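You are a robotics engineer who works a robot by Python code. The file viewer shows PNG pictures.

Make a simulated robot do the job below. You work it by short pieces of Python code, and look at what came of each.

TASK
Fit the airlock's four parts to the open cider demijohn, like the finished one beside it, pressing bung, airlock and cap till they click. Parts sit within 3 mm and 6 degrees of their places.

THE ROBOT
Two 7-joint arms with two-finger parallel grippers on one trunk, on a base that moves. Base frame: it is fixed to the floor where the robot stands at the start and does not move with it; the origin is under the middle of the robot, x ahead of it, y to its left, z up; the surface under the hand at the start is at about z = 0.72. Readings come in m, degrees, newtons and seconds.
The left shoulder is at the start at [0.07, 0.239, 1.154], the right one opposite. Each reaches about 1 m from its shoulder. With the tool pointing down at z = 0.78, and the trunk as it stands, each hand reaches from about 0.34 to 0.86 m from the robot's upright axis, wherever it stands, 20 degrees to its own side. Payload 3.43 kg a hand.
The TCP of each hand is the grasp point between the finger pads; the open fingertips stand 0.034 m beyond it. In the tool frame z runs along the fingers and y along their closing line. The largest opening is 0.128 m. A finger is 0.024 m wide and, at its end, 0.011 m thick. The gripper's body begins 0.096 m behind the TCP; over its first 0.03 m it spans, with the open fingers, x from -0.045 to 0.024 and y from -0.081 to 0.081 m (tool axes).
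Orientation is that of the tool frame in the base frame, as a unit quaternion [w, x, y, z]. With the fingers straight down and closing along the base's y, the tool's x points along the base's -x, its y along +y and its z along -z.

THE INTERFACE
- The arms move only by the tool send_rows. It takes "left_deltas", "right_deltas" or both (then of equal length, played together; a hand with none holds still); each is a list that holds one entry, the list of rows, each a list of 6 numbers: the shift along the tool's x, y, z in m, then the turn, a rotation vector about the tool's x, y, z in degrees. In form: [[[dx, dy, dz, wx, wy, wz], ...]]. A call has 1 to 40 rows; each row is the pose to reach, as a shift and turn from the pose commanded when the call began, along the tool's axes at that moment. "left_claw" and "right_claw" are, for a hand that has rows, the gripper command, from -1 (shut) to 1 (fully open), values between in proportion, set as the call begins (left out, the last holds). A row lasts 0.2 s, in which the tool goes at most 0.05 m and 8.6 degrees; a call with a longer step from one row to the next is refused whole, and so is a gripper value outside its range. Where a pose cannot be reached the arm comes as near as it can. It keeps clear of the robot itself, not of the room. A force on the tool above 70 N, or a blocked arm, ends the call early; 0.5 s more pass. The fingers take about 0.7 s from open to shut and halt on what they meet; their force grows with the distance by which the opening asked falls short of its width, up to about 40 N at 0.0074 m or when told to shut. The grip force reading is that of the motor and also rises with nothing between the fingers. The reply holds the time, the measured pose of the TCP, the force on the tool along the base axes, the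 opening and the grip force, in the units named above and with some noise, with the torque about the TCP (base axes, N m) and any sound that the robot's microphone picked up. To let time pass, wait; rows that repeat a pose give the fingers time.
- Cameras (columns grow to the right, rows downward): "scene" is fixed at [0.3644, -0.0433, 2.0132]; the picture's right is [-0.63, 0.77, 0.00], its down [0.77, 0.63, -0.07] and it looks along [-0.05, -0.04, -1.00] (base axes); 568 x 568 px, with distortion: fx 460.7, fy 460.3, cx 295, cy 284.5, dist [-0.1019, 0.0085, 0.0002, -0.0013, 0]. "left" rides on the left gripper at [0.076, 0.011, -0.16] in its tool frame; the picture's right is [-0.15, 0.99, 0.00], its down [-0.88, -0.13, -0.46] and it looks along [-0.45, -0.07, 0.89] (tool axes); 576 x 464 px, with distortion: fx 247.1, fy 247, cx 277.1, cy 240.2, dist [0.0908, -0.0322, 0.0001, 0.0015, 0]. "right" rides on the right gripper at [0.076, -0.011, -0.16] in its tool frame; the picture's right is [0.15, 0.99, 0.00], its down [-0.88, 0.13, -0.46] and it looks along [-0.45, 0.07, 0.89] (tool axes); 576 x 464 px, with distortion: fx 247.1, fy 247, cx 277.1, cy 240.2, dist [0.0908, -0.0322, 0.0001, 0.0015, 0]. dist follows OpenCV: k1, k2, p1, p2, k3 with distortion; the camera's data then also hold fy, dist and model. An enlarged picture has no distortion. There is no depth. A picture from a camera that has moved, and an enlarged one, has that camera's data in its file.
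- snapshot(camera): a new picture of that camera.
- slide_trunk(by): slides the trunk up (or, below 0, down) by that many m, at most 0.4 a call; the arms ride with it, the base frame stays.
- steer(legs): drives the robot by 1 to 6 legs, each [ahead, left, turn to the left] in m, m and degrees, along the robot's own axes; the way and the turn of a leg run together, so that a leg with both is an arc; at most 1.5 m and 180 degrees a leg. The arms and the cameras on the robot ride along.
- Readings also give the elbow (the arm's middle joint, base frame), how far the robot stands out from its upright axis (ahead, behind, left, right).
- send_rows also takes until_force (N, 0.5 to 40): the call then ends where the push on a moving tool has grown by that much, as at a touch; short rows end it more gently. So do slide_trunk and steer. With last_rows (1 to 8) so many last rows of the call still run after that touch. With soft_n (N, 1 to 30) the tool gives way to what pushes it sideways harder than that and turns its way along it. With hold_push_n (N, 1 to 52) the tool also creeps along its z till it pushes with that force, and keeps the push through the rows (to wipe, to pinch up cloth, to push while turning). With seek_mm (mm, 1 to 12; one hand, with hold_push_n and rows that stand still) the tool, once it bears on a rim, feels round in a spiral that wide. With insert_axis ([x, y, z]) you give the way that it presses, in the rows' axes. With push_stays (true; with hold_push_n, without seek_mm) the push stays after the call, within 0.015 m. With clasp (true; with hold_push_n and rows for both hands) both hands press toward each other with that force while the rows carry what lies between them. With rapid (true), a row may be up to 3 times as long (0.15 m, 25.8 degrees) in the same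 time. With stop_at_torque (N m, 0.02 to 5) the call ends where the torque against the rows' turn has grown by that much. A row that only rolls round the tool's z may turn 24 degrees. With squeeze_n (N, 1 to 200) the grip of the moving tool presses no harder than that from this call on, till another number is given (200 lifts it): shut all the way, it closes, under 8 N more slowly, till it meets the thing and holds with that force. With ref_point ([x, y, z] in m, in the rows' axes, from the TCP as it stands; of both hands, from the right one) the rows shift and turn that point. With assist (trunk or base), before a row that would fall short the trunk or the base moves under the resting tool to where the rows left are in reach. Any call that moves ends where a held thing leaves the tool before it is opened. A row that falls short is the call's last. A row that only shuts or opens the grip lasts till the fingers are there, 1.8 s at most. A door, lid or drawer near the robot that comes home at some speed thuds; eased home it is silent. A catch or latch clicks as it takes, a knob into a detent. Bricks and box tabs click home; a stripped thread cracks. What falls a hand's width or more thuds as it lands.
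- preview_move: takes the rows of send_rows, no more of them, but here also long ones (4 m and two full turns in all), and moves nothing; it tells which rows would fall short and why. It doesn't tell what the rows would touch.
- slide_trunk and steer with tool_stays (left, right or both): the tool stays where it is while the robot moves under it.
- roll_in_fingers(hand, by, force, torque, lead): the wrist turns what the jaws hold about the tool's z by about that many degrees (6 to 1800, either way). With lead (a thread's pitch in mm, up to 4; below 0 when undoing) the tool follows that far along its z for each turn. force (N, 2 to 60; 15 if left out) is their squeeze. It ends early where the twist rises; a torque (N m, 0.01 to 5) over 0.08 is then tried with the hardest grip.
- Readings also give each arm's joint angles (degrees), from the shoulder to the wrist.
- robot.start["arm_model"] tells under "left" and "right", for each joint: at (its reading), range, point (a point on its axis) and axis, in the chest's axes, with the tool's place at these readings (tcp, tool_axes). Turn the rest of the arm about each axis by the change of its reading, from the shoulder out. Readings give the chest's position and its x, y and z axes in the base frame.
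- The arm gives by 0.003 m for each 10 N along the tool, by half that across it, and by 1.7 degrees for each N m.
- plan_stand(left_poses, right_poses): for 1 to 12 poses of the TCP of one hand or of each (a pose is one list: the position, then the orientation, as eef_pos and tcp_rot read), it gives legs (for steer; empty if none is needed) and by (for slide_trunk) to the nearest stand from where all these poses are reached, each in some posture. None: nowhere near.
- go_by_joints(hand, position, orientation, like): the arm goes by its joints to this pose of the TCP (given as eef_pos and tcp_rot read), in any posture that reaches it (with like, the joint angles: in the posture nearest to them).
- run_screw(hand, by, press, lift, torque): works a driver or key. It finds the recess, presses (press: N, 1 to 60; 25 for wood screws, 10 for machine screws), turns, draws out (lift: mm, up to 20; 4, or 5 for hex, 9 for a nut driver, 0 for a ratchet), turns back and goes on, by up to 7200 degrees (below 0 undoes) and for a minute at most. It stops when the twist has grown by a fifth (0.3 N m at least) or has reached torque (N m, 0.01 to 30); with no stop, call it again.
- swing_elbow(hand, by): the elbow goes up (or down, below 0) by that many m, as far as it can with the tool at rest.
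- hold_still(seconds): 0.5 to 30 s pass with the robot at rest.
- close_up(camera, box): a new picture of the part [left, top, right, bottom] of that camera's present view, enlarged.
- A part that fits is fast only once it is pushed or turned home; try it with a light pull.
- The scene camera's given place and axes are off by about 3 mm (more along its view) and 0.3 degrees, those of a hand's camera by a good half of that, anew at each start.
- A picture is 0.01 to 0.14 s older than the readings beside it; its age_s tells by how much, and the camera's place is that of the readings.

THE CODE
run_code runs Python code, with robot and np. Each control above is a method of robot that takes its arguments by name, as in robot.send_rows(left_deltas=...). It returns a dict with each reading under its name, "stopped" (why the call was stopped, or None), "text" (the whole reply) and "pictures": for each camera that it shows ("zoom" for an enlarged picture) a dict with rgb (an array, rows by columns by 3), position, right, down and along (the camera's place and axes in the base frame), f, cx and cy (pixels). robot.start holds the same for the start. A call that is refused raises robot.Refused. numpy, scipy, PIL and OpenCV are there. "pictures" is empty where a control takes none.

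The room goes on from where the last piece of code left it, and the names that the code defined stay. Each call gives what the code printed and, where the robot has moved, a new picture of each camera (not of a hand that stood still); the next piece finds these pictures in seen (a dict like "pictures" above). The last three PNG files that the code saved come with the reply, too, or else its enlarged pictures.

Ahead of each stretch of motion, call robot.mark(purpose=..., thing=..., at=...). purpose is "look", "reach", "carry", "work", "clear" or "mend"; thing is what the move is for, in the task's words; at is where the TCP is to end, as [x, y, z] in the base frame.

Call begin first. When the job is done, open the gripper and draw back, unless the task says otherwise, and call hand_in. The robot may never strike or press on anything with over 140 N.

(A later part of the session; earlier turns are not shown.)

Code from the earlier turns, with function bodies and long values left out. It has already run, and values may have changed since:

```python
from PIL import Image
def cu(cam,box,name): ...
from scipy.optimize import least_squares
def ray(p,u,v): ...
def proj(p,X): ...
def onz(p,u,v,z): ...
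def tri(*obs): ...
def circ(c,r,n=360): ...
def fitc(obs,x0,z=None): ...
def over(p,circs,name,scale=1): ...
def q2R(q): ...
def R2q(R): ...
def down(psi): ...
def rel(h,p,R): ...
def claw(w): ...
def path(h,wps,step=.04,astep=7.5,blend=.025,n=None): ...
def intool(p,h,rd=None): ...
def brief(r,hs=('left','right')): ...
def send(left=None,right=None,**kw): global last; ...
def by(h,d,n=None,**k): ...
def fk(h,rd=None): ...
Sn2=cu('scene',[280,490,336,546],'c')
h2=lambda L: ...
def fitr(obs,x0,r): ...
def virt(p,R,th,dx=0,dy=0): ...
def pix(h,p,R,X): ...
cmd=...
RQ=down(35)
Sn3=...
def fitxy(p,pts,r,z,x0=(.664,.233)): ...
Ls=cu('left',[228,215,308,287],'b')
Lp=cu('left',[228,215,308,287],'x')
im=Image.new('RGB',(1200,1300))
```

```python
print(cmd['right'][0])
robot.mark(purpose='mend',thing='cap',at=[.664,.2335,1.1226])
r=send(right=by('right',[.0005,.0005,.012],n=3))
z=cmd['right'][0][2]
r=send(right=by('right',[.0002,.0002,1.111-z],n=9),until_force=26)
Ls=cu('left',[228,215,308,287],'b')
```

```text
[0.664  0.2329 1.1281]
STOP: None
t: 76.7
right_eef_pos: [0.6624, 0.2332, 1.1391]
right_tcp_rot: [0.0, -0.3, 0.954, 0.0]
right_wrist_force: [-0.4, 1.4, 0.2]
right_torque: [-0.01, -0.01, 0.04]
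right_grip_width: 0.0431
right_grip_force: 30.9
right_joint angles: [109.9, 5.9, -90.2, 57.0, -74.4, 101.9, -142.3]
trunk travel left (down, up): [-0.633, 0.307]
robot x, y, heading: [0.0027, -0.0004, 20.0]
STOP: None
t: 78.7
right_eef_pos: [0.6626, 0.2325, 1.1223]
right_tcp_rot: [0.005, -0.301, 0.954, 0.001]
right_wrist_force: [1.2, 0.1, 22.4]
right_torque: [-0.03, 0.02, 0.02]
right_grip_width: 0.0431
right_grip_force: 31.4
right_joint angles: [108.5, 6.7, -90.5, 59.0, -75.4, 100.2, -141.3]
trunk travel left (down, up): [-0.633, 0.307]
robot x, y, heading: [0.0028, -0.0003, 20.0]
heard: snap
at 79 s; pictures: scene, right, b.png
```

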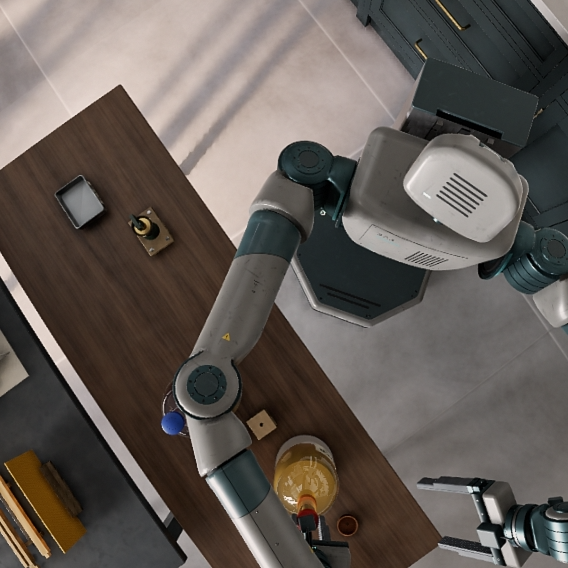

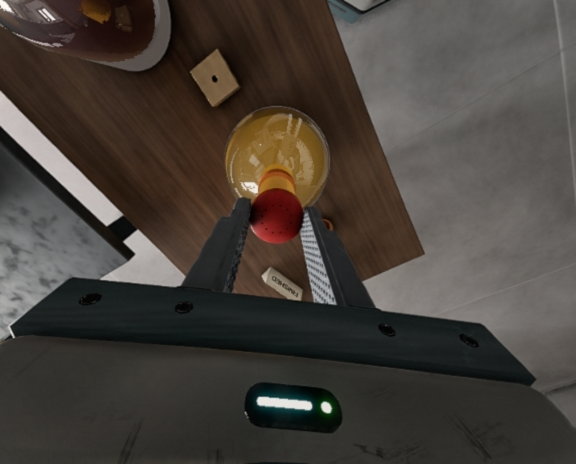

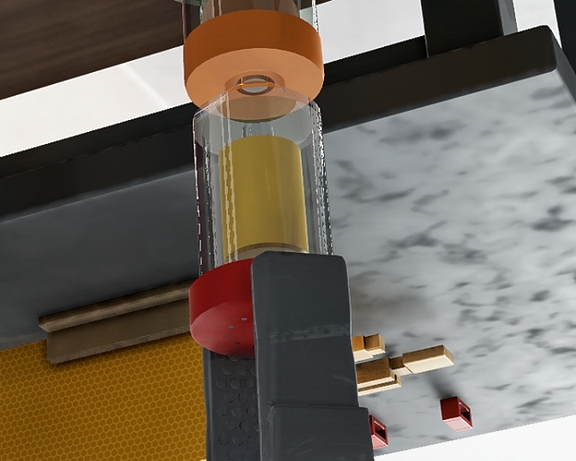

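```python
robot.mark(purpose='work',thing='cap',at=[.663,.233,1.1226])
p,Q=cmd['right']
ps=[(np.array([p[0],p[1],z]),Q) for z in(1.115,1.120,1.1235,1.125,1.1258,1.1258,1.1258)]
r=send(right=ps)
```

```text
STOP: None
t: 80.2
right_eef_pos: [0.6629, 0.233, 1.1224]
right_tcp_rot: [0.001, -0.3, 0.954, -0.001]
right_wrist_force: [0.7, -0.6, -5.4]
right_mean force: [0.59, -0.33, -4.35]
right_torque: [0.07, -0.06, -0.02]
right_grip_width: 0.0431
right_grip_force: 31.4
right_joint angles: [108.7, 6.5, -90.4, 59.0, -75.1, 100.7, -141.3]
trunk travel left (down, up): [-0.633, 0.307]
robot x, y, heading: [0.0027, -0.0004, 20.0]
at 80 s; pictures: scene
```

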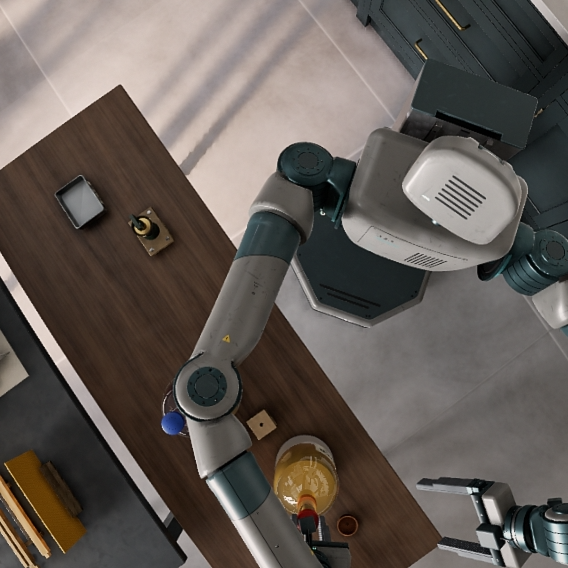

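```python
robot.mark(purpose='clear',thing='cap',at=[.56,.04,1.19])
r=send(right=by('right',[0,0,-.002],n=1),right_claw=claw(.085))
if 'pop' not in r['text'] and r['right_grip_width']>.06:
    ps=path('right',[([.662,.23,1.19],RQ),([.56,.04,1.19],down(28))],blend=.02)
    pv=robot.preview_move(right_deltas=[[rel('right',*p) for p in ps]])['text'];print(pv)
    if 'every row' in pv: r=send(right=ps)
Ls=cu('left',[223,205,303,285],'a');Sn4=cu('scene',[286,492,330,536],'b');Sf2=cu('scene',[150,385,210,445],'c')
```

```text
STOP: None
t: 81.1
right_eef_pos: [0.6625, 0.2328, 1.1227]
right_tcp_rot: [0.001, -0.301, 0.953, 0.0]
right_wrist_force: [-0.2, 0.5, 0.1]
right_torque: [0.02, 0.03, 0.01]
right_grip_width: 0.0852
right_grip_force: 0.1
right_joint angles: [108.6, 6.6, -90.4, 58.9, -75.1, 100.7, -141.3]
trunk travel left (down, up): [-0.633, 0.307]
robot x, y, heading: [0.0027, -0.0003, 20.0]
heard: pop
at 81 s; pictures: scene, right, a.png, b.png, c.png
```

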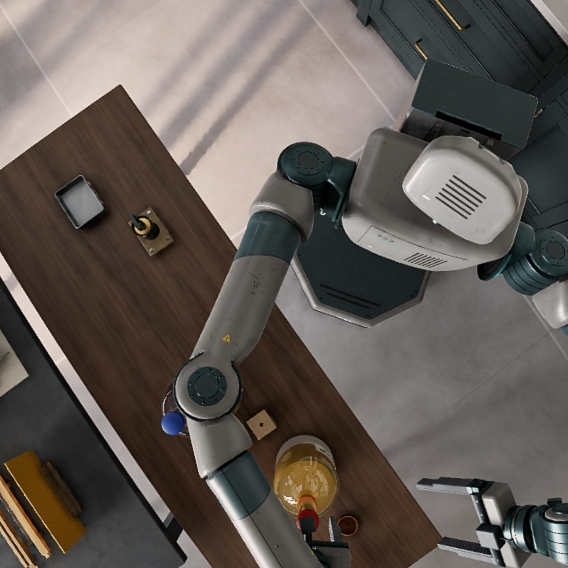

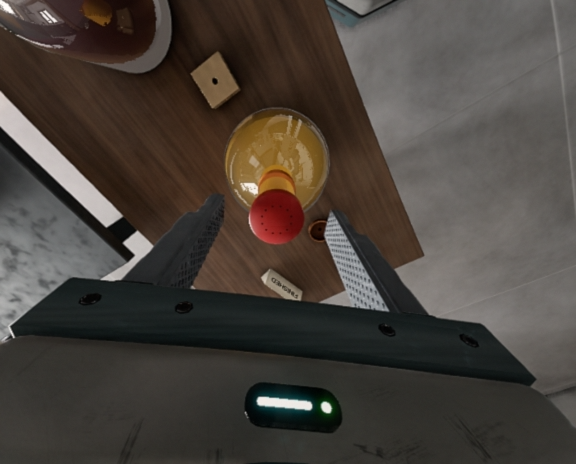

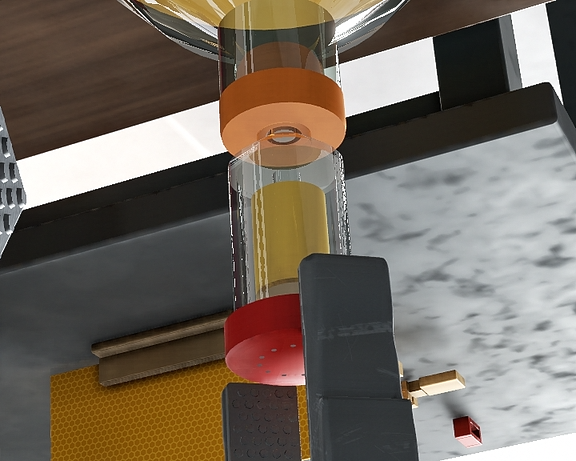

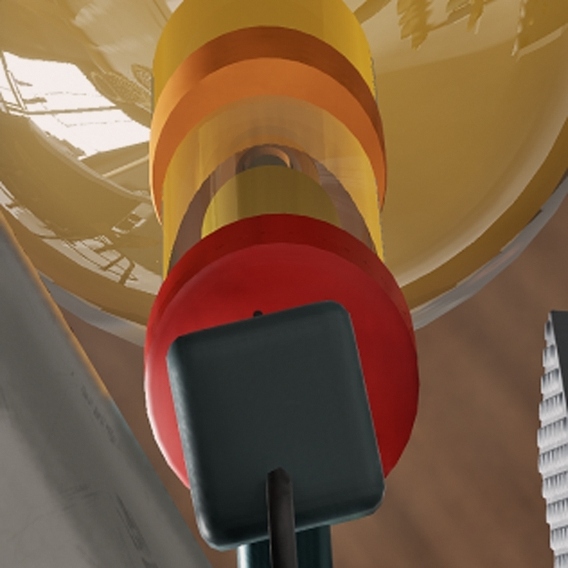

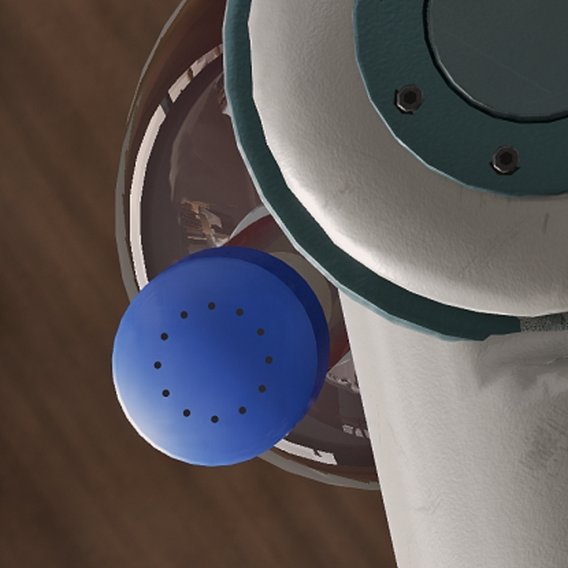

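```python
robot.mark(purpose='mend',thing='cap',at=[.663,.233,1.1224])
r=send(right=[cmd['right']],right_claw=-1)
r=send(right=by('right',[0,0,.015],n=3))
Lp=cu('left',[228,215,308,287],'a')
z=cmd['right'][0][2]
r=send(right=by('right',[0,0,1.111-z],n=9),until_force=26)
Ls=cu('left',[228,215,308,287],'b');print(cmd['right'][0])
```

```text
STOP: None
t: 82.8
right_eef_pos: [0.6621, 0.233, 1.1224]
right_tcp_rot: [0.0, -0.302, 0.953, -0.002]
right_wrist_force: [1.0, -1.4, 0.4]
right_mean force: [0.08, 0.15, -0.03]
right_torque: [0.0, -0.04, 0.01]
right_grip_width: 0.043
right_grip_force: 31.3
right_joint angles: [108.6, 6.3, -90.4, 58.7, -75.1, 101.0, -141.4]
trunk travel left (down, up): [-0.633, 0.307]
robot x, y, heading: [0.0028, -0.0004, 20.0]
STOP: None
t: 83.8
right_eef_pos: [0.6633, 0.2331, 1.1381]
right_tcp_rot: [-0.001, -0.302, 0.953, -0.002]
right_wrist_force: [-0.4, -0.3, 0.0]
right_torque: [-0.02, 0.01, 0.0]
right_grip_width: 0.043
right_grip_force: 31.1
right_joint angles: [109.6, 5.7, -90.0, 56.8, -74.7, 102.3, -142.4]
trunk travel left (down, up): [-0.633, 0.307]
robot x, y, heading: [0.0027, -0.0003, 20.0]
STOP: None
t: 86.0
right_eef_pos: [0.6631, 0.2331, 1.1211]
right_tcp_rot: [0.003, -0.302, 0.953, -0.001]
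right_wrist_force: [1.8, 0.2, 21.5]
right_torque: [-0.04, -0.07, 0.05]
right_grip_width: 0.043
right_grip_force: 30.8
right_joint angles: [108.3, 6.5, -90.3, 58.8, -75.7, 100.6, -141.5]
trunk travel left (down, up): [-0.633, 0.307]
robot x, y, heading: [0.0028, -0.0004, 20.0]
heard: snap
[0.6647 0.2336 1.111 ]
at 86 s; pictures: scene, right, a.png, b.png
```

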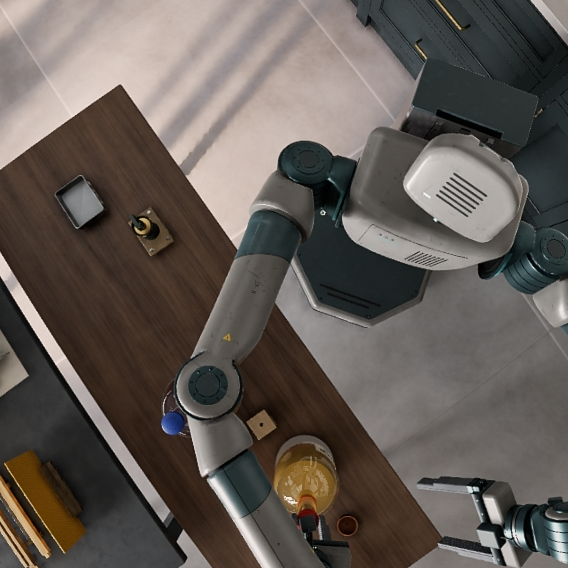

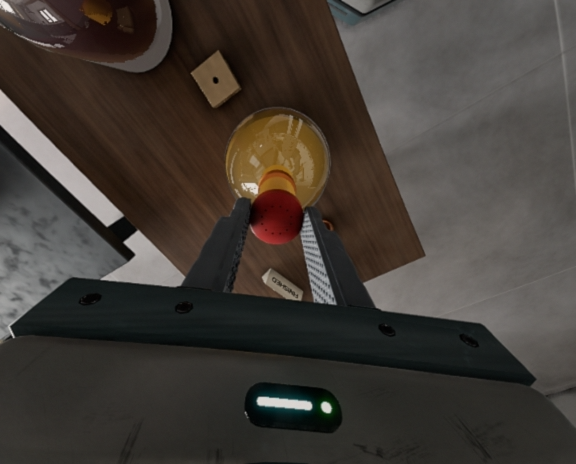

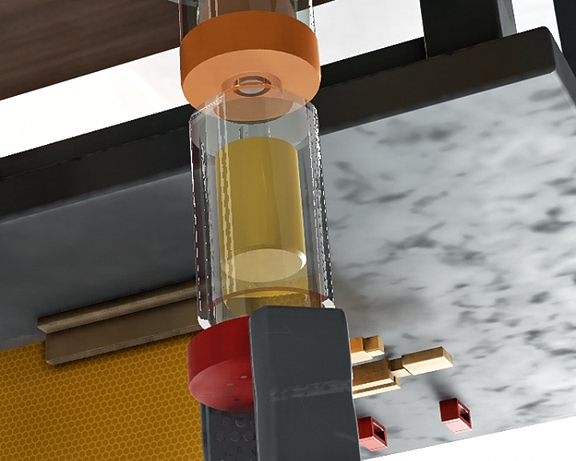

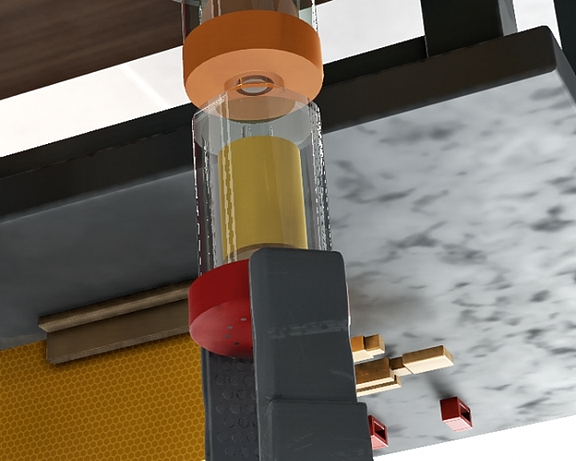

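```python
robot.mark(purpose='work',thing='cap',at=[.663,.233,1.1212])
p,Q=cmd['right']
ps=[(np.array([p[0],p[1],z]),Q) for z in(1.114,1.118,1.121,1.1222,1.1228,1.1228,1.1228)]
r=send(right=ps)
```

```text
STOP: None
t: 87.4
right_eef_pos: [0.6644, 0.2329, 1.1209]
right_tcp_rot: [0.0, -0.302, 0.953, -0.003]
right_wrist_force: [-0.6, -0.3, -2.0]
right_mean force: [-0.11, -0.31, -1.29]
right_torque: [0.02, -0.1, 0.02]
right_grip_width: 0.043
right_grip_force: 31.2
right_joint angles: [108.5, 6.4, -90.2, 58.7, -75.5, 101.1, -141.5]
trunk travel left (down, up): [-0.633, 0.307]
robot x, y, heading: [0.0027, -0.0004, 20.0]
at 87 s; pictures: scene
```

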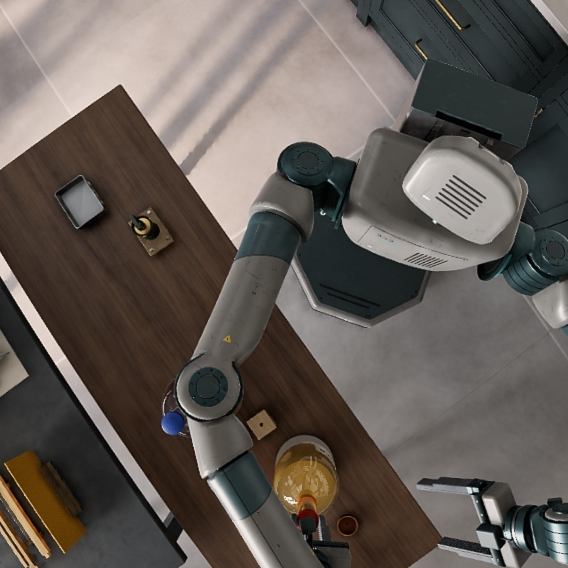

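```python
robot.mark(purpose='clear',thing='cap',at=[.56,.04,1.19])
r0=send(right=by('right',[0,0,-.003],n=2))
if 'pop' not in r0['text']:
    r=send(right=[cmd['right']],right_claw=claw(.085))
    if 'pop' not in r['text'] and r['right_grip_width']>.06:
        ps=path('right',[([.662,.23,1.19],RQ),([.56,.04,1.19],down(28))],blend=.02)
        pv=robot.preview_move(right_deltas=[[rel('right',*p) for p in ps]])['text'];print(pv)
        if 'every row' in pv: r=send(right=ps)
Ls=cu('left',[223,205,303,285],'a');Sn4=cu('scene',[286,492,330,536],'b');Sf2=cu('scene',[150,385,210,445],'c')
```

```text
STOP: None
t: 87.9
right_eef_pos: [0.6644, 0.2329, 1.1208]
right_tcp_rot: [0.0, -0.302, 0.953, -0.006]
right_wrist_force: [-0.5, -1.2, 0.8]
right_torque: [-0.15, -0.1, 0.07]
right_grip_width: 0.043
right_grip_force: 31.5
right_joint angles: [108.4, 6.2, -90.3, 58.5, -75.6, 101.2, -141.6]
trunk travel left (down, up): [-0.633, 0.307]
robot x, y, heading: [0.0027, -0.0003, 20.0]
STOP: None
t: 88.7
right_eef_pos: [0.6635, 0.2332, 1.1192]
right_tcp_rot: [-0.001, -0.302, 0.953, -0.002]
right_wrist_force: [0.1, 0.1, -0.6]
right_mean force: [-0.21, -0.43, 1.19]
right_torque: [-0.04, -0.01, 0.01]
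right_grip_width: 0.0851
right_grip_force: 0.0
right_joint angles: [108.2, 6.3, -90.2, 58.6, -75.5, 100.9, -141.5]
trunk travel left (down, up): [-0.633, 0.307]
robot x, y, heading: [0.0028, -0.0003, 20.0]
every row is in reach
STOP: None
t: 91.3
right_eef_pos: [0.5582, 0.0393, 1.1887]
right_tcp_rot: [0.001, -0.243, 0.97, -0.003]
right_wrist_force: [-0.2, -0.9, 0.5]
right_torque: [-0.01, -0.01, 0.0]
right_grip_width: 0.0851
right_grip_force: 0.1
right_joint angles: [120.9, 33.6, -90.5, 100.5, -61.6, 101.4, -118.6]
trunk travel left (down, up): [-0.633, 0.307]
robot x, y, heading: [0.0027, -0.0003, 20.0]
at 91 s; pictures: scene, right, a.png, b.png, c.png
```

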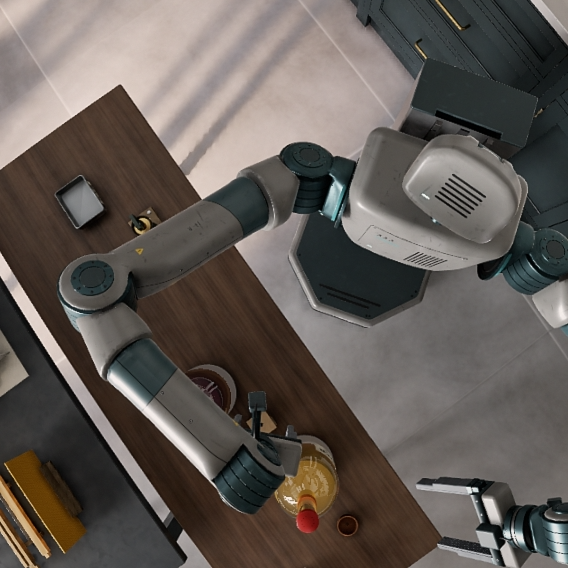

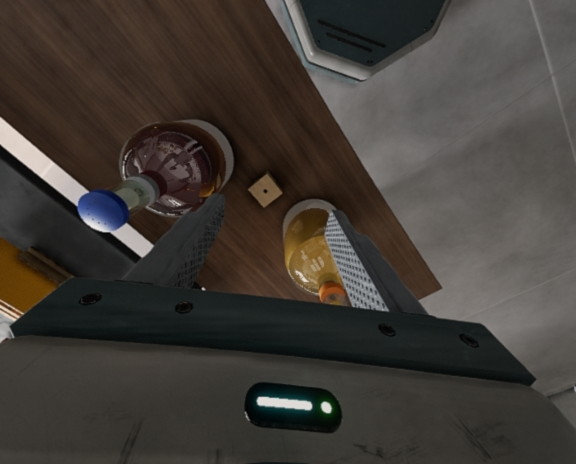

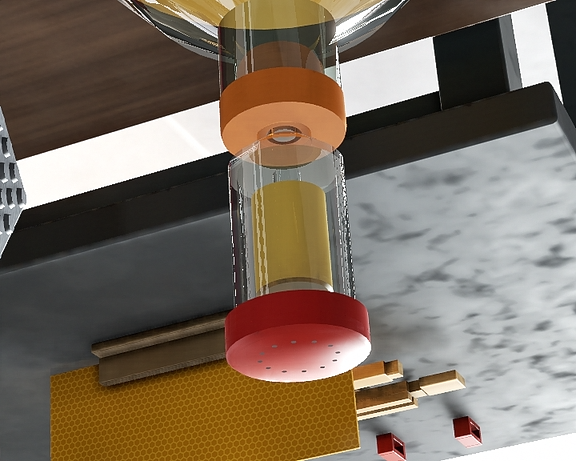

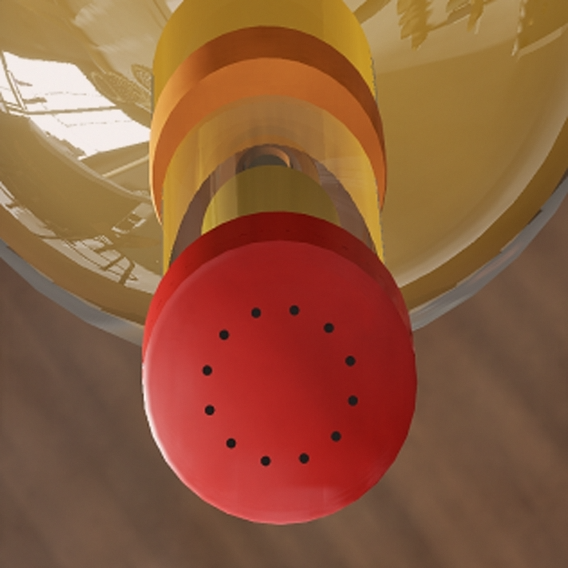

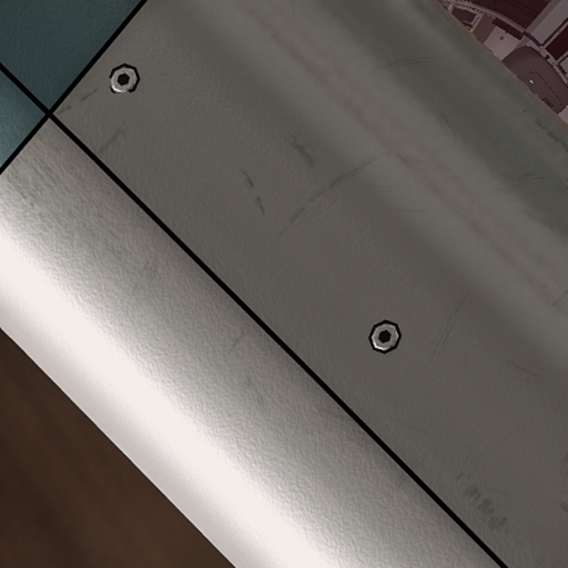

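```python
print('cap top',tri((Ls,299.5,356.5),(Sn4,280,385.7)))
print('bung top',tri((Ls,283.5,133),(Sn2,271,159)))
print('float top (scene, before cap)',onz(Sn3,276.5,332,1.0765))
c=tri((Ls,283.5,133),(Sn2,271,159))[0];c=onz(Ls,283.5,133,c[2])
over(Ls,[(c,.0205),(c+[0,0,.0225],.012),(c+[0,0,.0565],.012),(c+[0,0,.0675],.0221),(c+[0,0,.0785],.0221)],'a',2)
Rf=cu('right',[70,150,180,238],'b')
```

```text
cap top (array([0.6643, 0.2344, 1.0993]), [0.0004, 0.0004])
bung top (array([0.6641, 0.2346, 1.0195]), [0.0002, 0.0002])
float top (scene, before cap) [0.6651 0.2351 1.0765]
at 91 s; pictures: a.png, b.png
```

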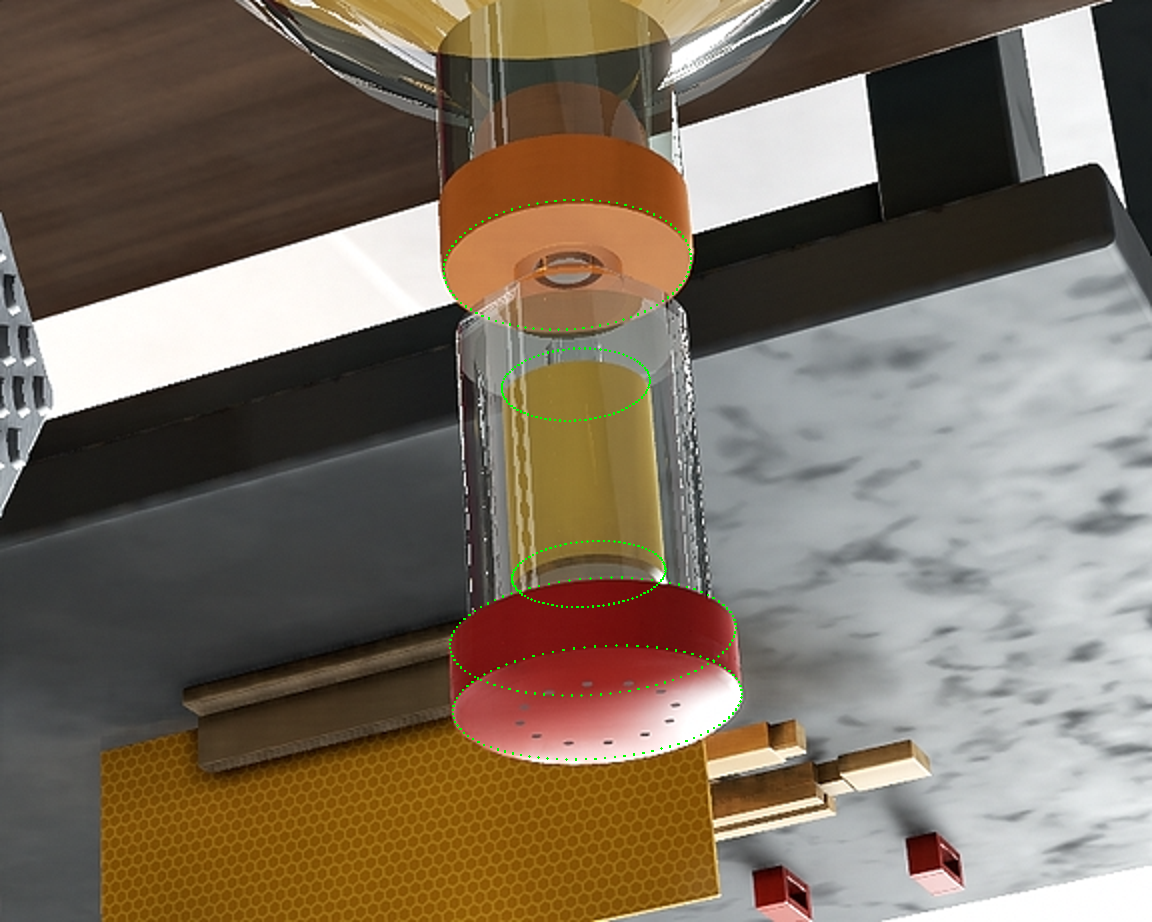

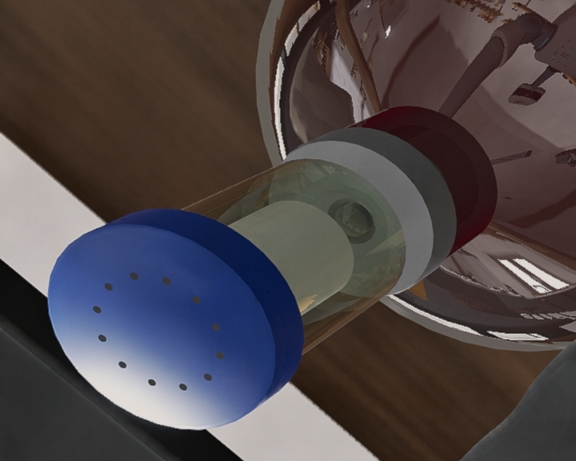

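```python
B=fitr([(Rf,[(320,140),(433,240),(400,171),(405,290),(287,156)])],[.684,-.096,1.018],.0204)[0];print(B)
def zfit(p,pts,xy,r,z0):
    s=least_squares(lambda z:np.array([np.hypot(*(onz(p,u,v,z[0])[:2]-xy))-r for u,v in pts])*1e3,[z0]);return s.x[0],s.fun
z,f=zfit(Rf,[(295,200),(353,255),(335,218),(345,280)],B[:2],.012,B[2]+.024);print('finished float bottom above bung',z-B[2],f)
z,f=zfit(Ls,h2([(575,360),(520,377),(635,372)]),c[:2],.012,c[2]+.024);print('mine',z-c[2],f)
```

```text
[ 0.6821 -0.097   1.0236]
finished float bottom above bung 0.023085191118080495 [ 0.0539 -0.1955  0.412  -0.8526]
mine 0.024796231125125745 [ 0.2051 -0.2052 -0.1195]
at 91 s; pictures: none, as the robot has not moved
```

Request:
hand_in()

```text
Handed in.
```

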